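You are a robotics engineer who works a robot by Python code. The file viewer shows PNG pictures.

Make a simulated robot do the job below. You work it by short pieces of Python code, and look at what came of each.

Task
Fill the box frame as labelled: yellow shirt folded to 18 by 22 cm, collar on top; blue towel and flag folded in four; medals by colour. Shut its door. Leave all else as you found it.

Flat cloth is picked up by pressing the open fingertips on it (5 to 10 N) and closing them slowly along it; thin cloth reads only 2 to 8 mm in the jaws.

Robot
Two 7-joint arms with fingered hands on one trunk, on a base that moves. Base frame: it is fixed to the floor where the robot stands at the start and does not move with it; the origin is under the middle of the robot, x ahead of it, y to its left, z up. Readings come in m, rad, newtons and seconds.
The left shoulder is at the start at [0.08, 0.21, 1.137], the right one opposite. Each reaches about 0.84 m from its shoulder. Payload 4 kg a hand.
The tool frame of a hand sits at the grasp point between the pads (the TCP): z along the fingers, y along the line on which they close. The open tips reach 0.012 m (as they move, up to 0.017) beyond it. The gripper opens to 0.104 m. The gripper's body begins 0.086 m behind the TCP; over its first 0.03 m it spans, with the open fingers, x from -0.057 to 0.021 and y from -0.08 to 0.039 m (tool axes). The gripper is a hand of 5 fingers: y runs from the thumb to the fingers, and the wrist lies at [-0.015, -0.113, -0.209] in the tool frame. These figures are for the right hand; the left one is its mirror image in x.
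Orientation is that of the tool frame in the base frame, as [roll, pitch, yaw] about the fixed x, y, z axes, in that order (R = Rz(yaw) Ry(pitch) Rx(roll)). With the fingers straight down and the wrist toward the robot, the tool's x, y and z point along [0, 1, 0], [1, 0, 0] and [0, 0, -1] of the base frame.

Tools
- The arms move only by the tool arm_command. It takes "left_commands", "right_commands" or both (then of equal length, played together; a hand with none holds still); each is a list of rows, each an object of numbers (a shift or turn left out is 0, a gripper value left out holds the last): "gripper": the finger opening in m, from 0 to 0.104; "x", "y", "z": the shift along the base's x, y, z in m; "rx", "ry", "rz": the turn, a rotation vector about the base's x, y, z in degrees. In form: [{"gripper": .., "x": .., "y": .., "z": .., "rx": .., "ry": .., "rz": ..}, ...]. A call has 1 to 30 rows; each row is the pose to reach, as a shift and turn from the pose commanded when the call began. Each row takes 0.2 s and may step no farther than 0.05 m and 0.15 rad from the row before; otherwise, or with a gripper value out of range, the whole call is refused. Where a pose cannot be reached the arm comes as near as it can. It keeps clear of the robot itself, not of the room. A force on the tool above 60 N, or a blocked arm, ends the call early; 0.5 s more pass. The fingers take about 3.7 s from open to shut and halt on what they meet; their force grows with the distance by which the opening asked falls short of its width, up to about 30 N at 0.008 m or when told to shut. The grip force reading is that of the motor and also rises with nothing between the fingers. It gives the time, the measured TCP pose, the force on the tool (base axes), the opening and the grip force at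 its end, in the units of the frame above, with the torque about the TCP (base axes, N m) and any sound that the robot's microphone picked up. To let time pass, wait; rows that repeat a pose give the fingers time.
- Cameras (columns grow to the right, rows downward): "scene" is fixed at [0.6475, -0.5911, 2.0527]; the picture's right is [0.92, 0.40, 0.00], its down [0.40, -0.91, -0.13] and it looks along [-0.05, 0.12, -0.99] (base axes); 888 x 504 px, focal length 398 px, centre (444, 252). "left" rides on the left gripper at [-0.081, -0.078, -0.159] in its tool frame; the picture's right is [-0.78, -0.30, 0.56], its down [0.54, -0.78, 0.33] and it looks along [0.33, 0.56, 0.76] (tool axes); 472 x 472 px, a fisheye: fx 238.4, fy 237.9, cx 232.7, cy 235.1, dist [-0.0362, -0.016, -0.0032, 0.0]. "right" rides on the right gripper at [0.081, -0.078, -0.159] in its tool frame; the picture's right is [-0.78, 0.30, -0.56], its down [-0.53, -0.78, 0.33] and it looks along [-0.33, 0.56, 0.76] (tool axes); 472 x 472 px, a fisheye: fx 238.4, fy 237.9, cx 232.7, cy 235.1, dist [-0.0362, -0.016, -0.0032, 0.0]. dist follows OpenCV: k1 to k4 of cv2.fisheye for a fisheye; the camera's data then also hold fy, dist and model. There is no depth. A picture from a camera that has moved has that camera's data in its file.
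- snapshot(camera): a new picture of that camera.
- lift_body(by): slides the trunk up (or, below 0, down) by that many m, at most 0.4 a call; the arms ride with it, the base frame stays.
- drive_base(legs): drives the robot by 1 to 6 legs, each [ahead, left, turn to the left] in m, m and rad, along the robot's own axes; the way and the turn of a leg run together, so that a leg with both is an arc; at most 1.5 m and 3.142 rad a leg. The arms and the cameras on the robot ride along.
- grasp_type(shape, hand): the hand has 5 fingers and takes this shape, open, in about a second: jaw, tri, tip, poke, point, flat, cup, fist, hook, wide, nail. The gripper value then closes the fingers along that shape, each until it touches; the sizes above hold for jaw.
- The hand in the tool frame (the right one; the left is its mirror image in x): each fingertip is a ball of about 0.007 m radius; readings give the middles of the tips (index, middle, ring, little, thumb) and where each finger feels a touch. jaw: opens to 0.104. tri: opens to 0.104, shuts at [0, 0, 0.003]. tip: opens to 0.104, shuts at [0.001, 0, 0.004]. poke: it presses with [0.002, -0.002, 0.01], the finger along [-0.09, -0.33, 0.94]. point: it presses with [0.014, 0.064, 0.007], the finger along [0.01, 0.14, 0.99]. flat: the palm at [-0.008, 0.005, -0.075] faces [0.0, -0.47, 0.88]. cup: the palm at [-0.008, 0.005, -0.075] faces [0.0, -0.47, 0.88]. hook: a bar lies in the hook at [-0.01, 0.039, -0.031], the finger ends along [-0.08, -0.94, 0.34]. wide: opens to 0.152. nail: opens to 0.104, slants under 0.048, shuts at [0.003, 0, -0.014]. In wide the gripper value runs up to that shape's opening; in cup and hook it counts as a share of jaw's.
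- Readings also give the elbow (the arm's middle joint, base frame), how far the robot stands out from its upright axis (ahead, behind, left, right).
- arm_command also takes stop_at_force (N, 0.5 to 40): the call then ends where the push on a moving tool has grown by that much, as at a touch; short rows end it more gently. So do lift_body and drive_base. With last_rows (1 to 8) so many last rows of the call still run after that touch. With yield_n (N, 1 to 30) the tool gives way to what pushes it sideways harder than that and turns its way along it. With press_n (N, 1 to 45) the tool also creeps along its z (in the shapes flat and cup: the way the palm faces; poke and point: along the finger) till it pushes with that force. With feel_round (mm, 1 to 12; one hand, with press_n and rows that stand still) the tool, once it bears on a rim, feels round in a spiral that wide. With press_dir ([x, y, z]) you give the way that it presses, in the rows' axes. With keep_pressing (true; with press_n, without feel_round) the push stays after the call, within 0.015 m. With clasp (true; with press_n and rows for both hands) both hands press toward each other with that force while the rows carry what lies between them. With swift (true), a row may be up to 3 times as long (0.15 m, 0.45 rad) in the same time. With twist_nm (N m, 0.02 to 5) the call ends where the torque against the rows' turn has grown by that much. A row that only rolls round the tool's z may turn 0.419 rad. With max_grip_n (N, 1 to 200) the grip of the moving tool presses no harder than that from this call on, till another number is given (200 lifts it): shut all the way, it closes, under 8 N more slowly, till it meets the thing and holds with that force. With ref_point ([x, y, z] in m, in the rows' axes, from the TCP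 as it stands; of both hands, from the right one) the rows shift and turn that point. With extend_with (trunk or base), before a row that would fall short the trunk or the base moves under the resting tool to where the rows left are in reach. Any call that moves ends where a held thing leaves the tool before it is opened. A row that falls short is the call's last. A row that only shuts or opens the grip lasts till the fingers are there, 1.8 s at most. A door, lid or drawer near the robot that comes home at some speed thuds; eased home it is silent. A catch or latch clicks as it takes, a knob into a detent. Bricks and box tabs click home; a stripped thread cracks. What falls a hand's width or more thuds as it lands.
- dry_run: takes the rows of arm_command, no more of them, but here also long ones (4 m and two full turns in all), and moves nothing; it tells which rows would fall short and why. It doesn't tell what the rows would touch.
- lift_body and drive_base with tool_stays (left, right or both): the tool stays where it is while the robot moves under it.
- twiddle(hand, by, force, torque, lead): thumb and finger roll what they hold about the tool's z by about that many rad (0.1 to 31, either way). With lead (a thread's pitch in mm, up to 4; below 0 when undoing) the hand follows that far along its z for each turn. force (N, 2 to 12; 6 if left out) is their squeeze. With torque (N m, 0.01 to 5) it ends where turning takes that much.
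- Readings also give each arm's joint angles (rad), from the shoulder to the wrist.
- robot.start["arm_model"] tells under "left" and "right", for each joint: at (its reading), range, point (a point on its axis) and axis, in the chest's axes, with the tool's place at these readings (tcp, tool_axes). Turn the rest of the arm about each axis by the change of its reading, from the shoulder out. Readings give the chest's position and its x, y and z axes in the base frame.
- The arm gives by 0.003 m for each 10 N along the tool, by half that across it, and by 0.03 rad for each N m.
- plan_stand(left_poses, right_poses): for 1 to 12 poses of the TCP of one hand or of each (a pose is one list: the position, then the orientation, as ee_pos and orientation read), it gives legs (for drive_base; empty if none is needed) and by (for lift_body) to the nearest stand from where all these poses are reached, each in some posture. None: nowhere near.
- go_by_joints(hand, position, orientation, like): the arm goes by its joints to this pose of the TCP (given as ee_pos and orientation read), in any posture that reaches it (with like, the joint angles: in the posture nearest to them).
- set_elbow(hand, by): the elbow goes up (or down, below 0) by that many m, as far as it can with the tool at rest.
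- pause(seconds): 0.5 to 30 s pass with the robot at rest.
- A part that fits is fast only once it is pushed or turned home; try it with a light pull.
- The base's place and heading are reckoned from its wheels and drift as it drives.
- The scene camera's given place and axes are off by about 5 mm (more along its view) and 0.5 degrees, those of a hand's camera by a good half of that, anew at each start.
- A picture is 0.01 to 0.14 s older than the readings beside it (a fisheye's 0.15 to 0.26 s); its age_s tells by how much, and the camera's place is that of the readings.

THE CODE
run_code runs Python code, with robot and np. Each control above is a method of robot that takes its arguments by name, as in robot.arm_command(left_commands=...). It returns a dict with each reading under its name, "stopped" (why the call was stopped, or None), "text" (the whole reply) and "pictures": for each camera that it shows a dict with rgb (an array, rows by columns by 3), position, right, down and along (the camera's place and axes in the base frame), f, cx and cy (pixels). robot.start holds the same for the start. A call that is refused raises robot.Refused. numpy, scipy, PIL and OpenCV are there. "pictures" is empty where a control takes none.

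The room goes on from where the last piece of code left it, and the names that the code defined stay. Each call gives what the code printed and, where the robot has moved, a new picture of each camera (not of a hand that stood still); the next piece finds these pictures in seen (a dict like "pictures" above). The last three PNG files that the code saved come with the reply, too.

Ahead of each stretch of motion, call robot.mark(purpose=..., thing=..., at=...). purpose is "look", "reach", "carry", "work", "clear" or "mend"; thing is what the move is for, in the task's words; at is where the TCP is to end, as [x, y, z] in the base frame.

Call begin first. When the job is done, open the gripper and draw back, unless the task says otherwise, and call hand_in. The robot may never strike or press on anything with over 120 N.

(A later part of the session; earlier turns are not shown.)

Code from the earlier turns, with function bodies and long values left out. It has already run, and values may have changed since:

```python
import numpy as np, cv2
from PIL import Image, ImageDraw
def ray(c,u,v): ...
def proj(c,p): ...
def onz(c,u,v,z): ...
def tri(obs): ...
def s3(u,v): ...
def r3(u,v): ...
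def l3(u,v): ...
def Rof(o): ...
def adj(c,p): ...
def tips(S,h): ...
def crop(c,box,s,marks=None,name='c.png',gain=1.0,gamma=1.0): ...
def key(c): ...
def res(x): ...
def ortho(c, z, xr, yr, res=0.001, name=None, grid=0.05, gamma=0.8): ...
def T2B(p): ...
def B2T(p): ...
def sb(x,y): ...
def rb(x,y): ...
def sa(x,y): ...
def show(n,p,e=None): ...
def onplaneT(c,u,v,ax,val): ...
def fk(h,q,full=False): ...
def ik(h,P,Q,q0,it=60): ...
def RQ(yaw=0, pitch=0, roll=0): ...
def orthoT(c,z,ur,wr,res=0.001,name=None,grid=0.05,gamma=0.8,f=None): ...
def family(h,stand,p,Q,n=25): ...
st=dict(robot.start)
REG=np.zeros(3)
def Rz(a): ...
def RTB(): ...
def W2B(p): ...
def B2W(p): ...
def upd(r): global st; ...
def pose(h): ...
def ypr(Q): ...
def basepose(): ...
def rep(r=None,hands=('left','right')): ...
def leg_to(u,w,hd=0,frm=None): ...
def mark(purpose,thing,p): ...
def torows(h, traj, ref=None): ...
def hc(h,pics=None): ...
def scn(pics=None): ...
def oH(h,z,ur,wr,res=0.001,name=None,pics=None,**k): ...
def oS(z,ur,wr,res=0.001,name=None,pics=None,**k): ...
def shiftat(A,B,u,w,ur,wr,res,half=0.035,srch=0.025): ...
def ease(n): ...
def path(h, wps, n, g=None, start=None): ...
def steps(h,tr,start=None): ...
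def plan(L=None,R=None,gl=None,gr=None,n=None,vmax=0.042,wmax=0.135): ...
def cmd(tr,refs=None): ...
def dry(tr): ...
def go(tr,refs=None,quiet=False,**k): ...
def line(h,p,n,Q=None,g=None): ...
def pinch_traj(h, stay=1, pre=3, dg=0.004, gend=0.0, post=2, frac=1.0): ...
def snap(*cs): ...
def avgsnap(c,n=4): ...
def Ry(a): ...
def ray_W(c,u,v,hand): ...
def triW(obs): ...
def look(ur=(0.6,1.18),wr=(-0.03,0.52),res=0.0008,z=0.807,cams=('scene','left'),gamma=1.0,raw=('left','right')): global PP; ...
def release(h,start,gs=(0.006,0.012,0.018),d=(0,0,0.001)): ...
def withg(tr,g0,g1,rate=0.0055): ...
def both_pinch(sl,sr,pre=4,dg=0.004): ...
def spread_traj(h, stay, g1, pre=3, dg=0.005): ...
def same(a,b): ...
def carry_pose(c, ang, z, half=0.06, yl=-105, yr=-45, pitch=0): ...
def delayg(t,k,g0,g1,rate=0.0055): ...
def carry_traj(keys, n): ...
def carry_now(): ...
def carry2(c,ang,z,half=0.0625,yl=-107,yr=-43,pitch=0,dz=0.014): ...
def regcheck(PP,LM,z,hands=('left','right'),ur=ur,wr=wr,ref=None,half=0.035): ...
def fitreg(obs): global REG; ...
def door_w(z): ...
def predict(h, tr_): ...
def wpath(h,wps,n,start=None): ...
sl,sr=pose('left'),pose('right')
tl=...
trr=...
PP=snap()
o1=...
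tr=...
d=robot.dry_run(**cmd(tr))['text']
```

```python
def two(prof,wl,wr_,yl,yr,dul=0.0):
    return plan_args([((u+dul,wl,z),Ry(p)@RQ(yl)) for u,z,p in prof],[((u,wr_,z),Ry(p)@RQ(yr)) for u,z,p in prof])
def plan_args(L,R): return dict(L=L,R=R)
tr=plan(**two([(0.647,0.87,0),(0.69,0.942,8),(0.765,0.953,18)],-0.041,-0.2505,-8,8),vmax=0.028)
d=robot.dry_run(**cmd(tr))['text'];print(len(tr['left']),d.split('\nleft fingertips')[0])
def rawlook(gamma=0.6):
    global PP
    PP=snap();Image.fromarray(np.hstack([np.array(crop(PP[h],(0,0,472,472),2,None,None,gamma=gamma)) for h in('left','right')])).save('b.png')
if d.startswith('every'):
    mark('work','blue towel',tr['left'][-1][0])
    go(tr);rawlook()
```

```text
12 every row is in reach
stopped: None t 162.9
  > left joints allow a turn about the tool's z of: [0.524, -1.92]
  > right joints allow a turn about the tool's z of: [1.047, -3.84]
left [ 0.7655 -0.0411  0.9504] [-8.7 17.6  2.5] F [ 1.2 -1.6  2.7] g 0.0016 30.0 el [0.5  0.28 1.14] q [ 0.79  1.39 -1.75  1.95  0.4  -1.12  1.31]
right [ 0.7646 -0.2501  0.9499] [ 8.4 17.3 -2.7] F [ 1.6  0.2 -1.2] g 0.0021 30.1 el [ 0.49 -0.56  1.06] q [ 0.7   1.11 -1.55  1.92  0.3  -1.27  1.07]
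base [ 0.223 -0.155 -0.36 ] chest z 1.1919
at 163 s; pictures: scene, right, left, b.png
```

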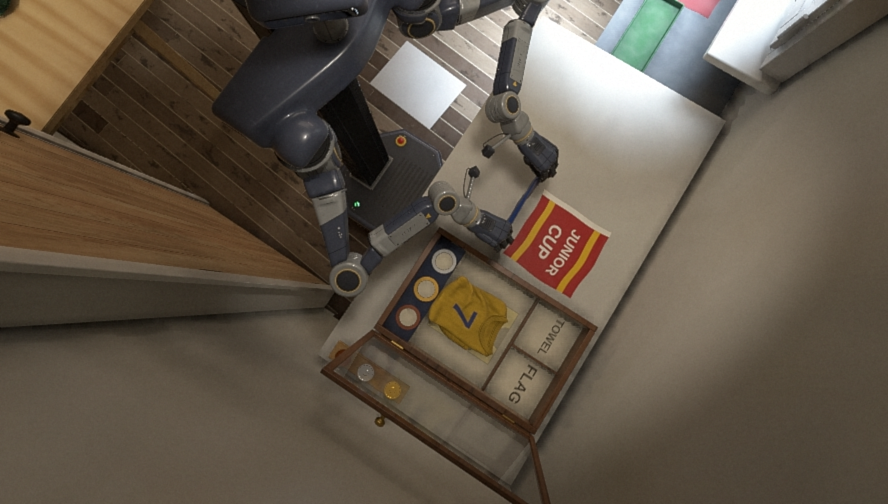

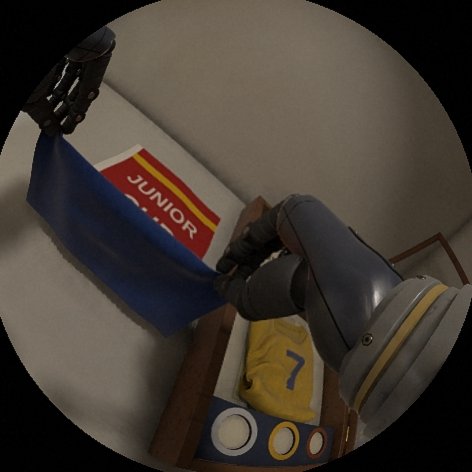

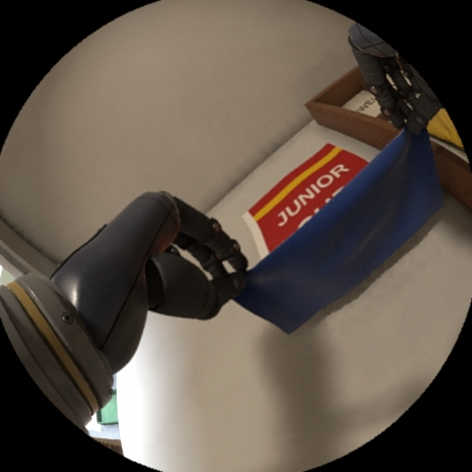

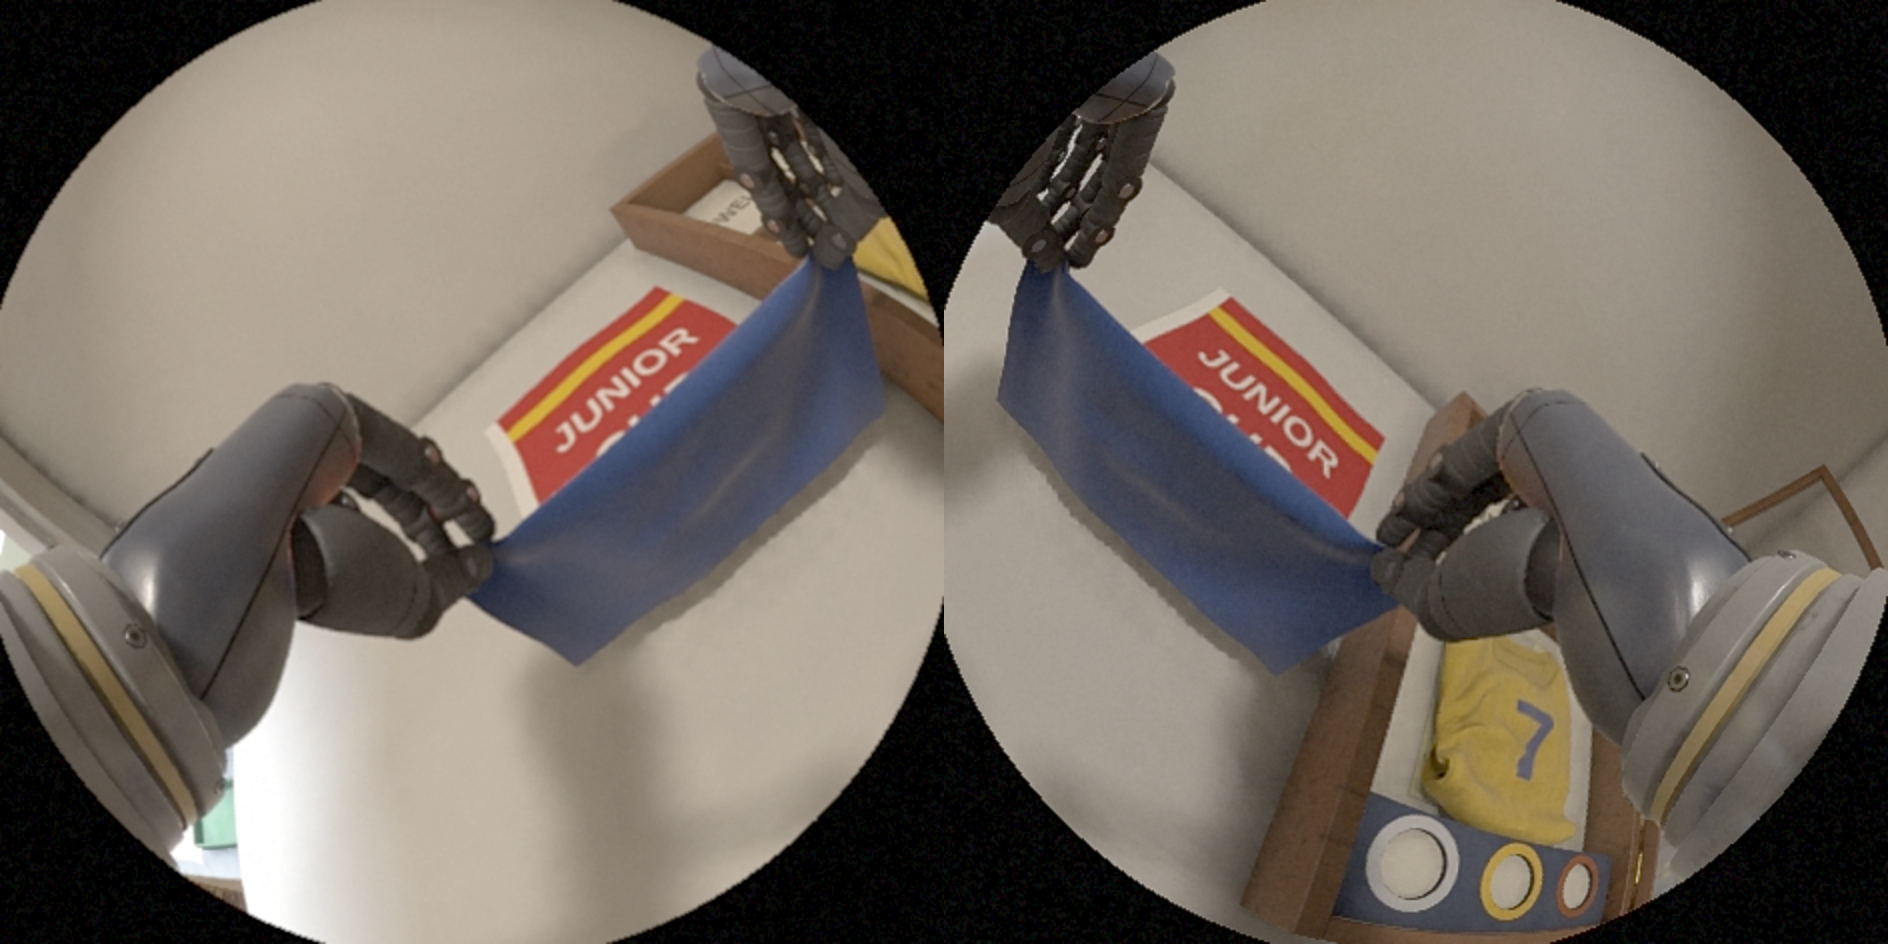

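```python
rep()
Lc,Rc=hc('left',PP),hc('right',PP)
print('low left',triW([(Lc,578/2,665/2),(Rc,(998-944)/2,400/2)]),'low right',triW([(Lc,885/2,410/2),(Rc,(1277-944)/2,674/2)]))
tr=plan(**two([(0.735,0.925,22),(0.69,0.895,24),(0.635,0.85,22),(0.595,0.822,18)],-0.041,-0.2505,-8,8),vmax=0.02)
d=robot.dry_run(**cmd(tr))['text'];print(len(tr['left']),d.split('\nleft fingertips')[0])
if d.startswith('every'):
    mark('work','blue towel',tr['left'][-1][0])
    go(tr)
    look(ur=(0.5,0.82),wr=(-0.32,0.04),cams=('scene','right'),res=0.0005,z=0.804,gamma=0.6)
```

```text
left [ 0.7655 -0.0411  0.9504] [-8.7 17.6  2.5] F [ 1.2 -1.6  2.7] g 0.0016 30.0 el [0.5  0.28 1.14] q [ 0.79  1.39 -1.75  1.95  0.4  -1.12  1.31]
right [ 0.7646 -0.2501  0.9499] [ 8.4 17.3 -2.7] F [ 1.6  0.2 -1.2] g 0.0021 30.1 el [ 0.49 -0.56  1.06] q [ 0.7   1.11 -1.55  1.92  0.3  -1.27  1.07]
base [ 0.223 -0.155 -0.36 ] chest z 1.1919
low left (array([ 0.7627, -0.0199,  0.8245]), [0.0008, 0.0008]) low right (array([ 0.7505, -0.2663,  0.8277]), [0.0004, 0.0004])
14 every row is in reach
stopped: None t 168.2
  > left joints allow a turn about the tool's z of: [5.76, -2.967]
  > right joints allow a turn about the tool's z of: [3.142, -5.934]
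left [ 0.5941 -0.0412  0.8223] [-8.3 18.   2.5] F [-0.  -1.8  2. ] g 0.0016 29.9 el [0.43 0.28 1.05] q [ 1.03  1.02 -2.48  2.17 -0.42 -1.35  1.68]
right [ 0.5947 -0.2505  0.8219] [ 8.  17.7 -2.4] F [2.8 0.6 0. ] g 0.0018 29.9 el [ 0.39 -0.58  1.  ] q [ 1.1   0.82 -2.42  2.14 -0.45 -1.32  1.47]
base [ 0.223 -0.155 -0.36 ] chest z 1.1914
at 168 s; pictures: scene, right, left, o.png, b.png
```

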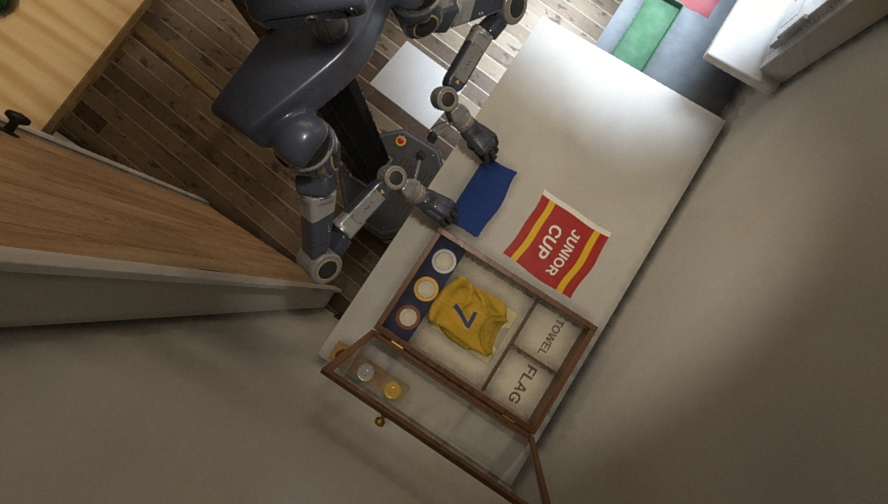

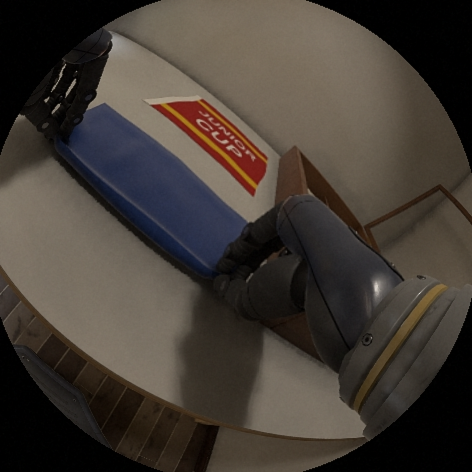

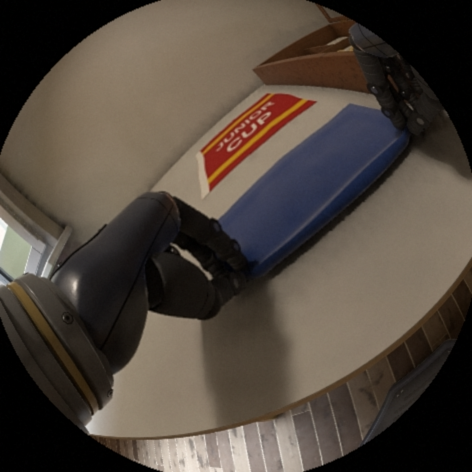

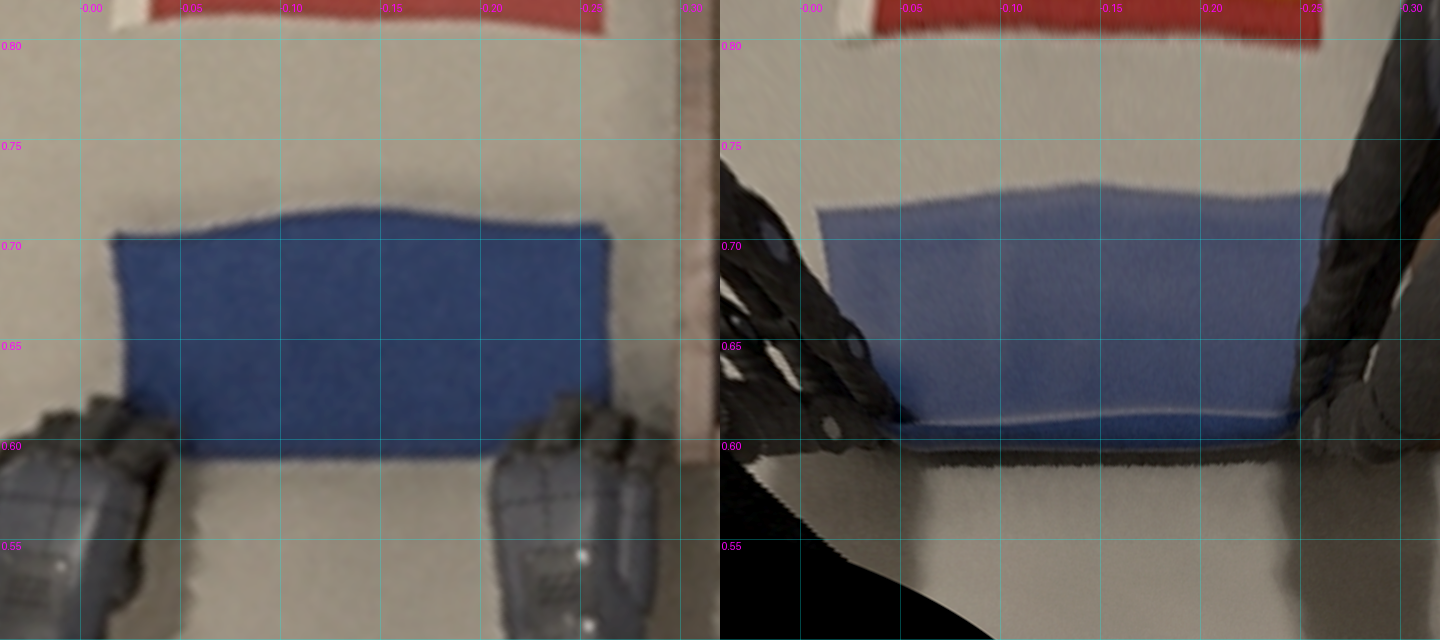

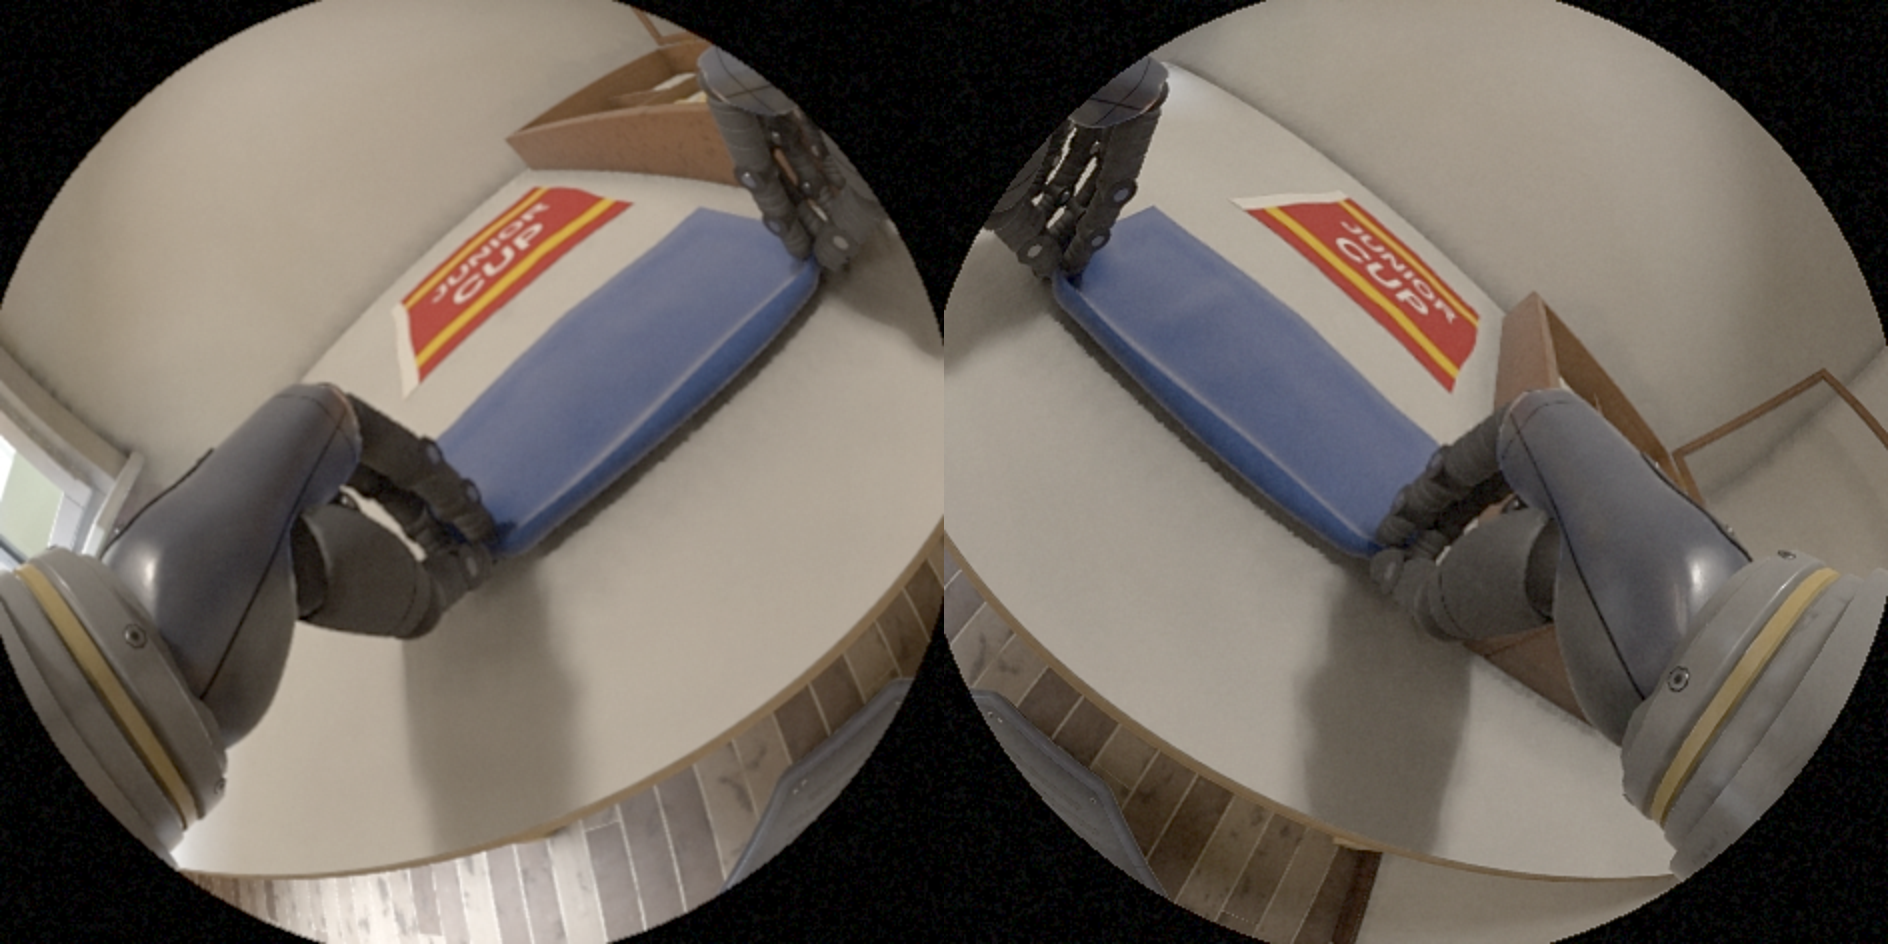

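```python
Lc,Rc,Sc=hc('left',PP),hc('right',PP),scn(PP)
def spx(u,w,z=0.804): return proj(Sc,T2B([u,w,z]))
print('far right',triW([(Lc,701/2-.25,208/2-.25),(Sc,*spx(0.707,-0.263))]))
print('far left',triW([(Rc,(1154-944)/2-.25,207/2-.25),(Sc,*spx(0.702,-0.016))]))
print('far mid',triW([(Rc,(1308-944)/2-.25,323/2-.25),(Lc,557/2-.25,327/2-.25),(Sc,*spx(0.715,-0.143))]))
print('flag NR',triW([(Lc,633/2-.25,203/2-.25),(Rc,(1453-944)/2-.25,392/2-.25),(Sc,*spx(0.803,-0.262))]))
pl=avgsnap('left',6);pr=avgsnap('right',6)
a=crop(pl,(200,80,430,310),4,None,None,gamma=0.55);b=crop(pr,(40,80,270,310),4,None,None,gamma=0.55)
Image.fromarray(np.hstack([np.array(a),np.array(b)])).save('a.png')
crop(avgsnap('scene',8),(440,145,530,250),10,None,'b.png',gamma=0.5);
```

```text
far right (array([ 0.7082, -0.2625,  0.81  ]), [0.0019, 0.0019])
far left (array([ 0.7022, -0.0186,  0.8107]), [0.0001, 0.0001])
far mid (array([ 0.7168, -0.1432,  0.8078]), [0.0072, 0.0078, 0.0019])
flag NR (array([ 0.8033, -0.2616,  0.8024]), [0.0014, 0.0014, 0.0003])
at 168 s; pictures: a.png, b.png
```

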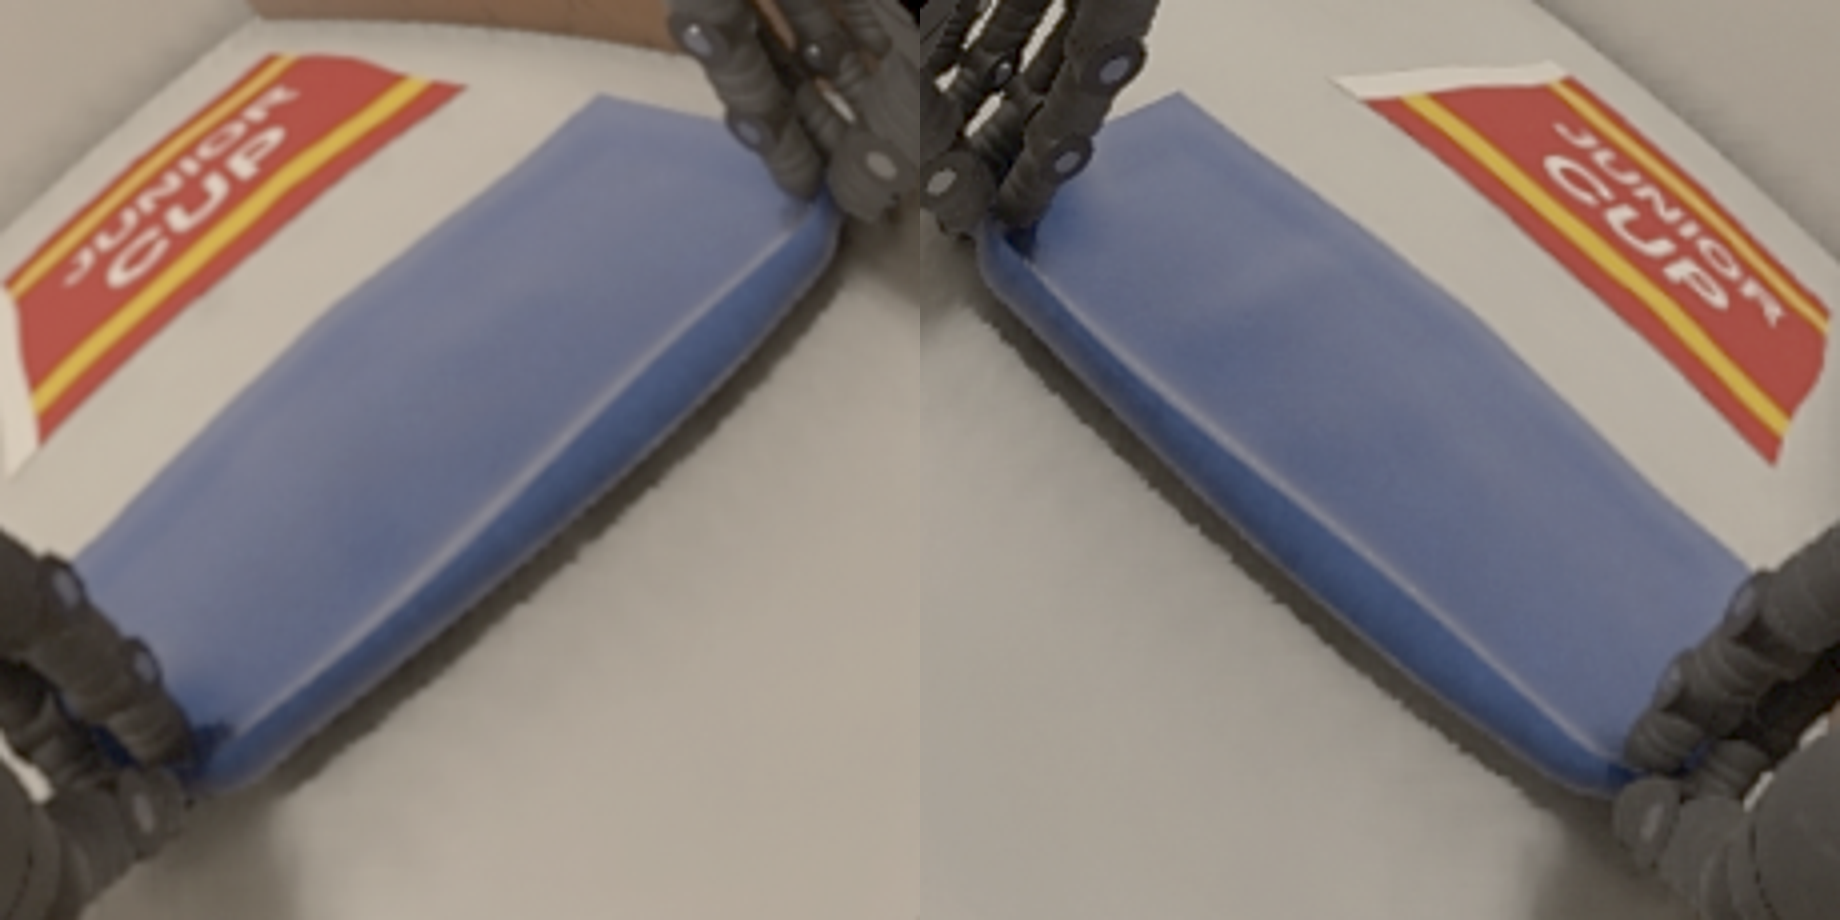

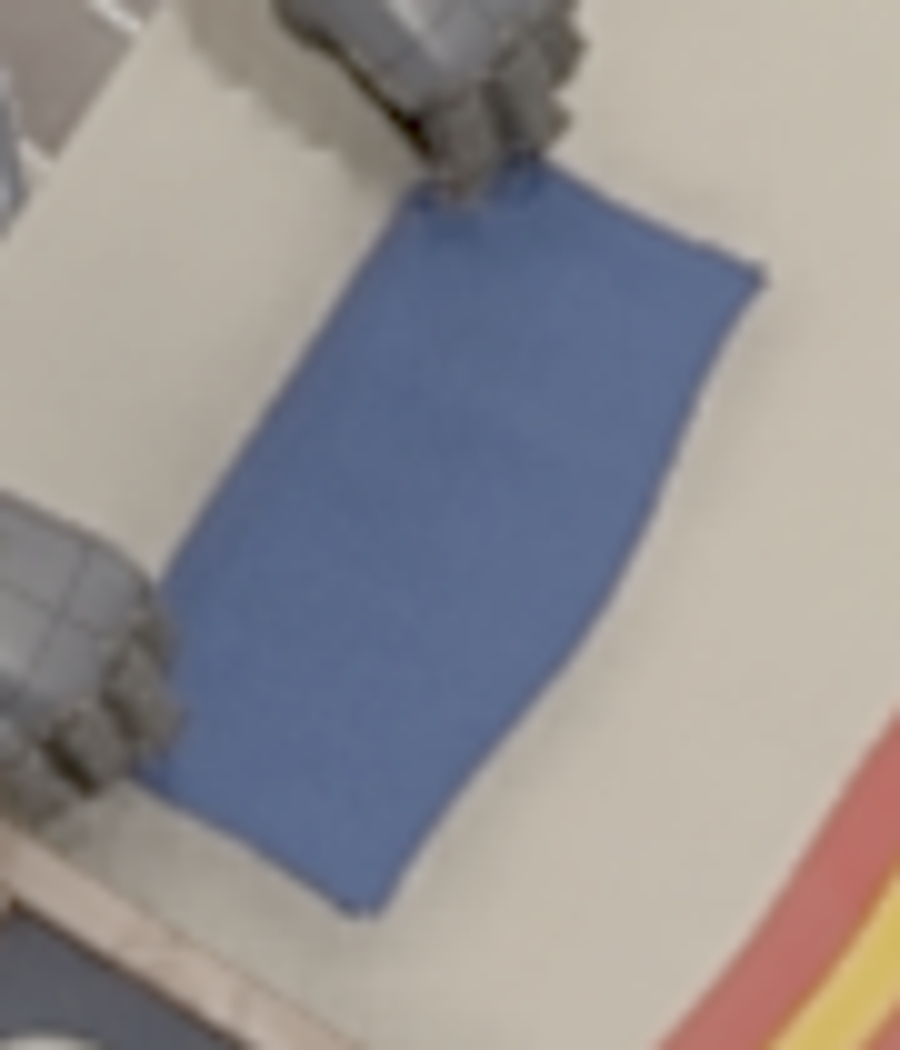

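```python
sl,sr=pose('left'),pose('right')
tl=release('left',sl,gs=(0.007,0.0125,0.018),d=(-0.001,0,0.001));trr=release('right',sr,gs=(0.007,0.0125,0.018),d=(-0.001,0,0.001))
n=15
tl+=withg(wpath('left',[(tl[-1][0]+[-0.006,0.002,0.03],None),((0.63,0.02,0.90),Ry(8)@RQ(-20)),((0.73,0.09,0.915),RQ(-40))],n,start=tl[-1][:2]),0.018,0.03)
trr+=withg(wpath('right',[(trr[-1][0]+[-0.006,0.002,0.035],None),((0.61,-0.195,0.885),Ry(8)@RQ(42)),((0.647,-0.141,0.86),RQ(90))],n,start=trr[-1][:2]),0.018,0.046)
tr={'left':tl,'right':trr};print(steps('left',tl),steps('right',trr))
d=robot.dry_run(**cmd(tr))['text'];print(d.split('\nleft fingertips')[0])
if d.startswith('every') and steps('right',trr)[1]<0.148:
    mark('reach','blue towel',trr[-1][0])
    go(tr)
    look(ur=(0.5,0.82),wr=(-0.32,0.04),cams=('left','right'),res=0.0005,z=0.807,gamma=0.6)
```

```text
(np.float64(0.023599786632394832), 0.06578803406617309) (np.float64(0.01771623283827015), 0.14081705186272359)
every row is in reach
stopped: None t 173.2
  > left joints allow a turn about the tool's z of: [2.793, -2.967]
  > right joints allow a turn about the tool's z of: [0.175, -2.618]
left [0.7301 0.091  0.9146] [-39.8   0.1  -0.2] F [ 1.9 -0.9  1.6] g 0.0291 0.0 el [0.4  0.34 1.14] q [ 1.21  1.39 -1.65  1.68  1.54 -0.88 -0.26]
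right [ 0.6468 -0.1404  0.8598] [90.3  0.1  0. ] F [ 1.5 -1.4  0.6] g 0.0439 0.1 el [ 0.55 -0.53  1.15] q [ 0.49  1.41 -1.86  1.58  1.8  -0.73 -0.67]
base [ 0.223 -0.155 -0.36 ] chest z 1.1924
at 173 s; pictures: scene, right, left, o.png, b.png
```

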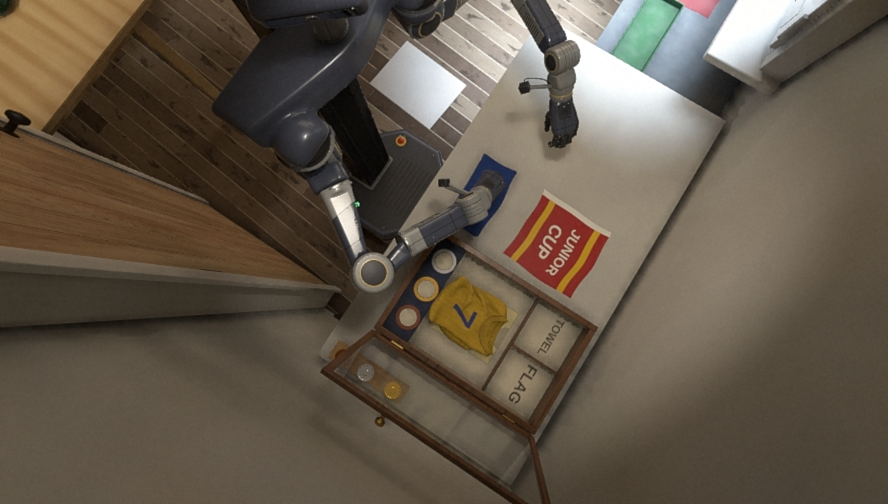

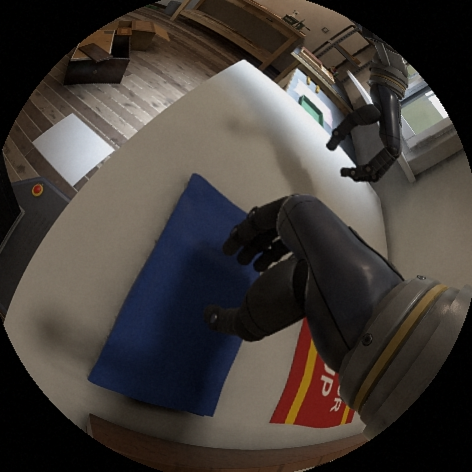

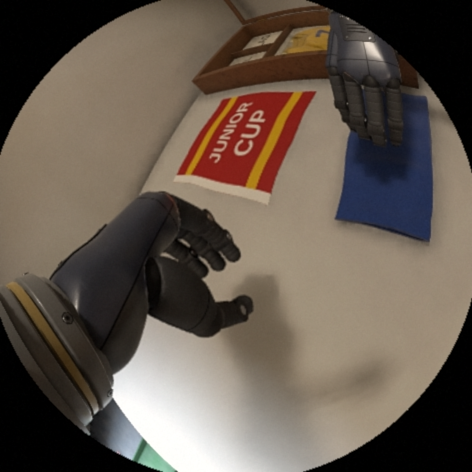

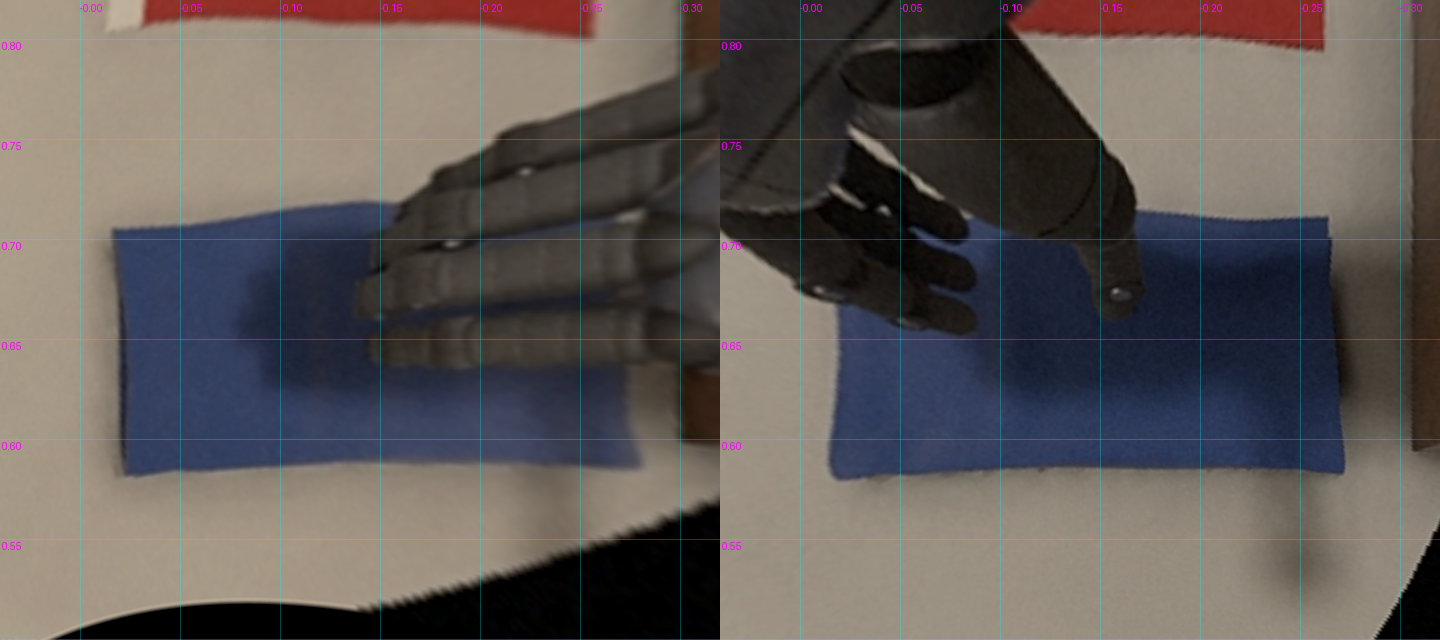

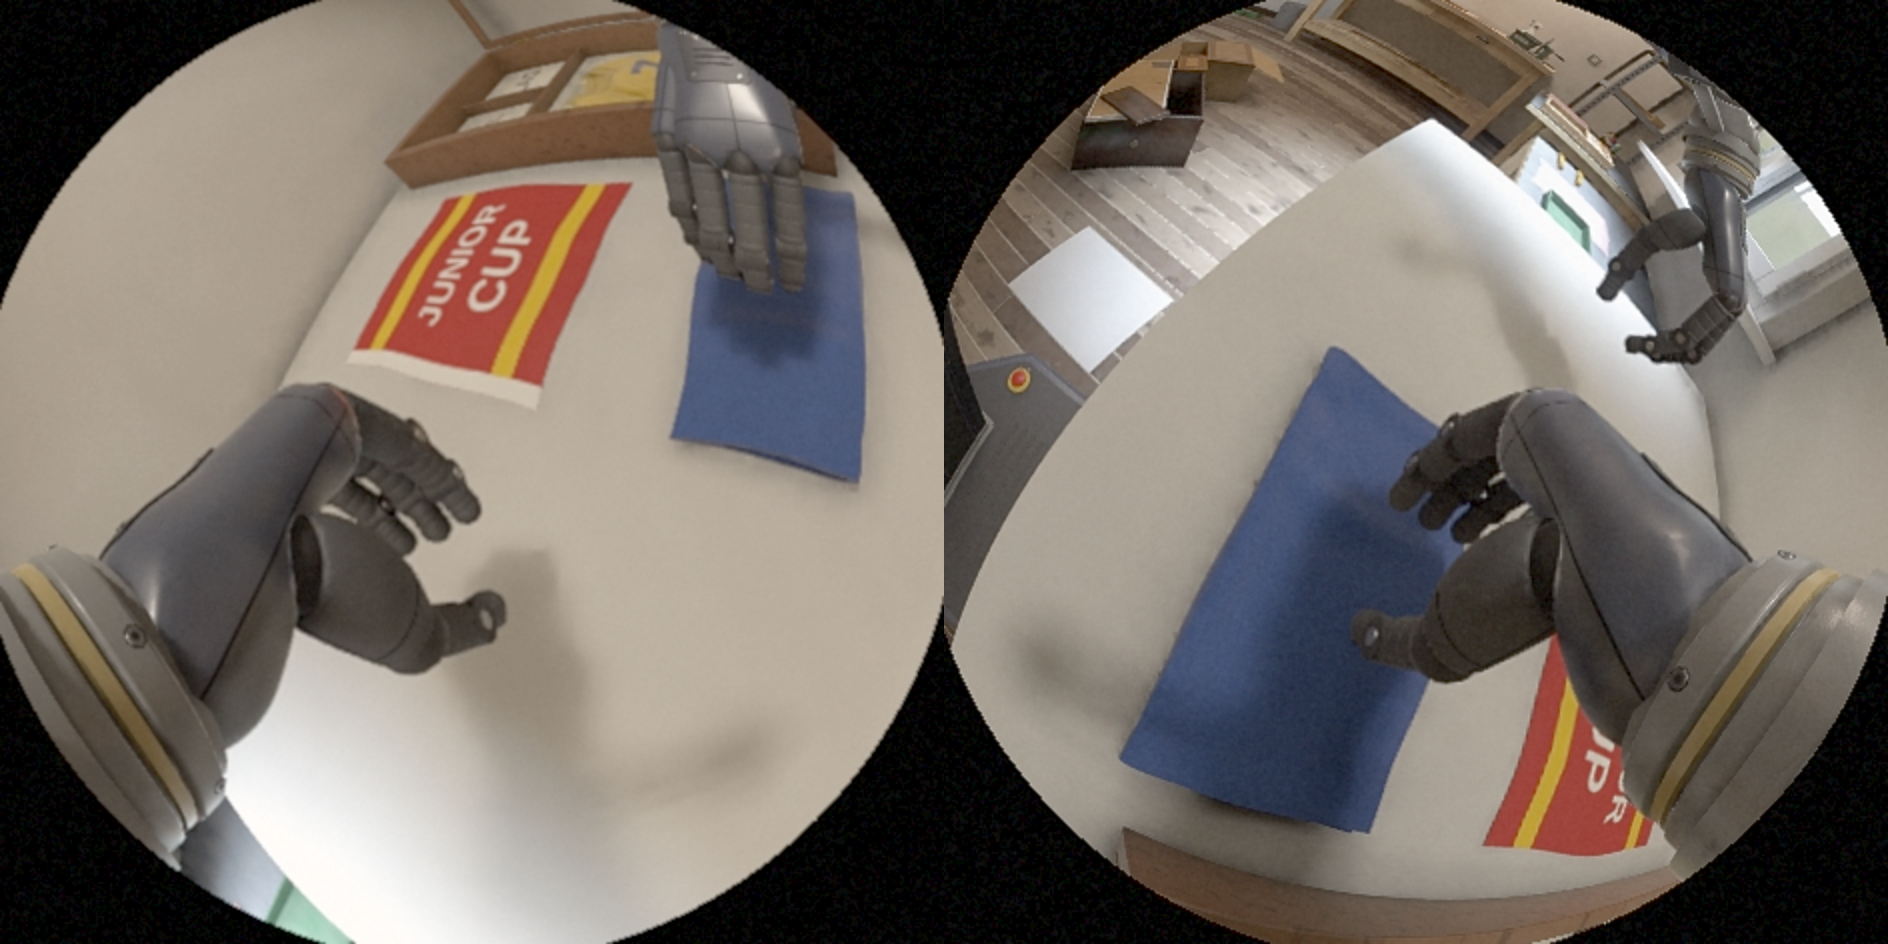

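```python
pl=avgsnap('left',8);pr=avgsnap('right',8)
a=crop(pl,(325,195,440,255),9,None,None,gamma=0.5);b=crop(pr,(85,365,230,430),7,None,None,gamma=0.5)
W=Image.new('RGB',(max(a.width,b.width),a.height+b.height));W.paste(a,(0,0));W.paste(b,(0,a.height));W.save('a.png')
```

```text
at 173 s; pictures: a.png
```

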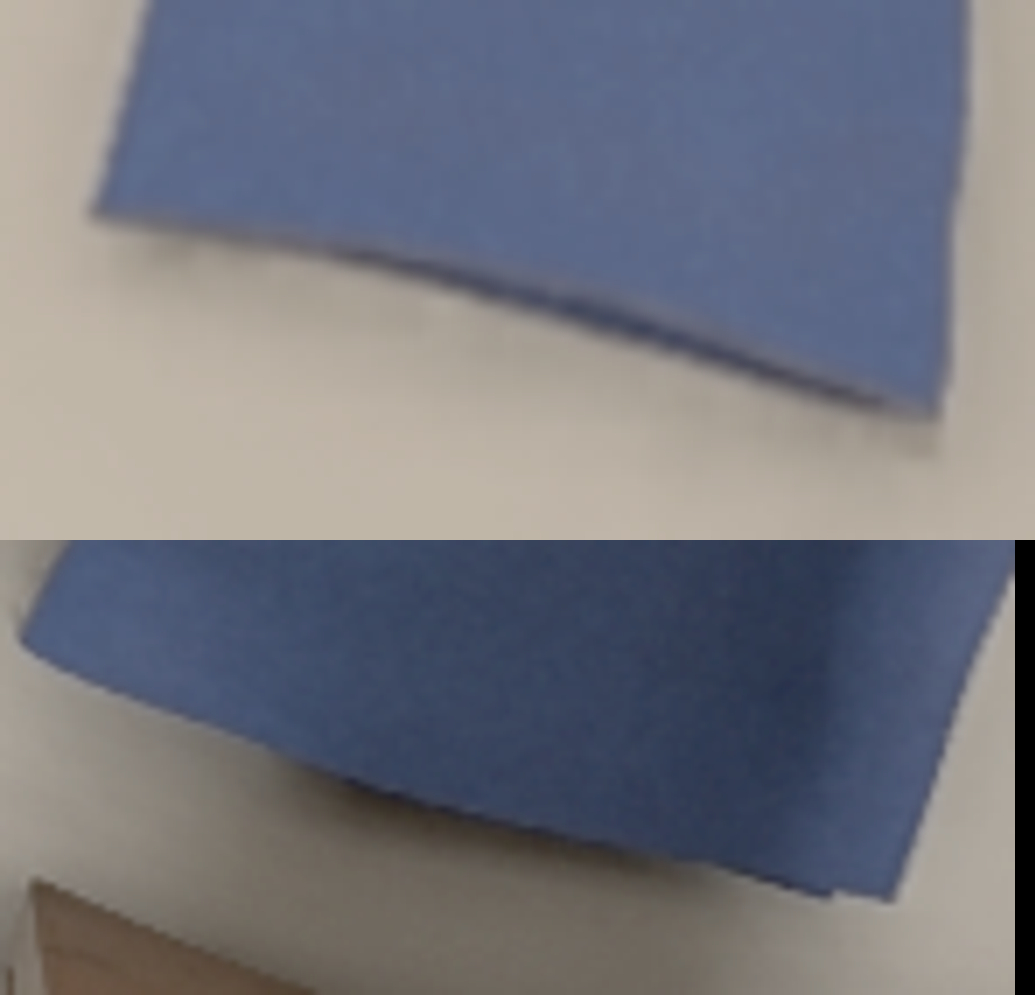

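```python
mark('reach','blue towel',(0.648,-0.1425,0.815))
go(plan(R=[((0.648,-0.1425,0.817),RQ(90))],n=4),quiet=True)
mark('work','blue towel',(0.648,-0.1425,0.812))
go({'right':pinch_traj('right',0,pre=5,dg=0.005)},press_n=8)
print(st['right_fingertips'])
look(ur=(0.5,0.82),wr=(-0.32,0.04),cams=('left','right'),res=0.0005,z=0.807,gamma=0.6)
```

```text
stopped: None t 179.1
  > right joints allow a turn about the tool's z of: [0.175, -2.443]
right [ 0.65   -0.1411  0.8148] [89.7  0.6 -0.1] F [2.3 0.3 9.4] g 0.0112 30.0 el [ 0.55 -0.52  1.12] q [ 0.48  1.31 -1.91  1.5   1.77 -0.67 -0.74]
base [ 0.223 -0.155 -0.36 ] chest z 1.1917
[[0.0085, 0.0131, 0.004], [-0.0104, 0.0138, 0.0031], [-0.0269, 0.0091, 0.0008], [-0.043, 0.0112, -0.0111], [0.0029, -0.0043, -0.0001]]
at 179 s; pictures: scene, right, o.png, b.png
```

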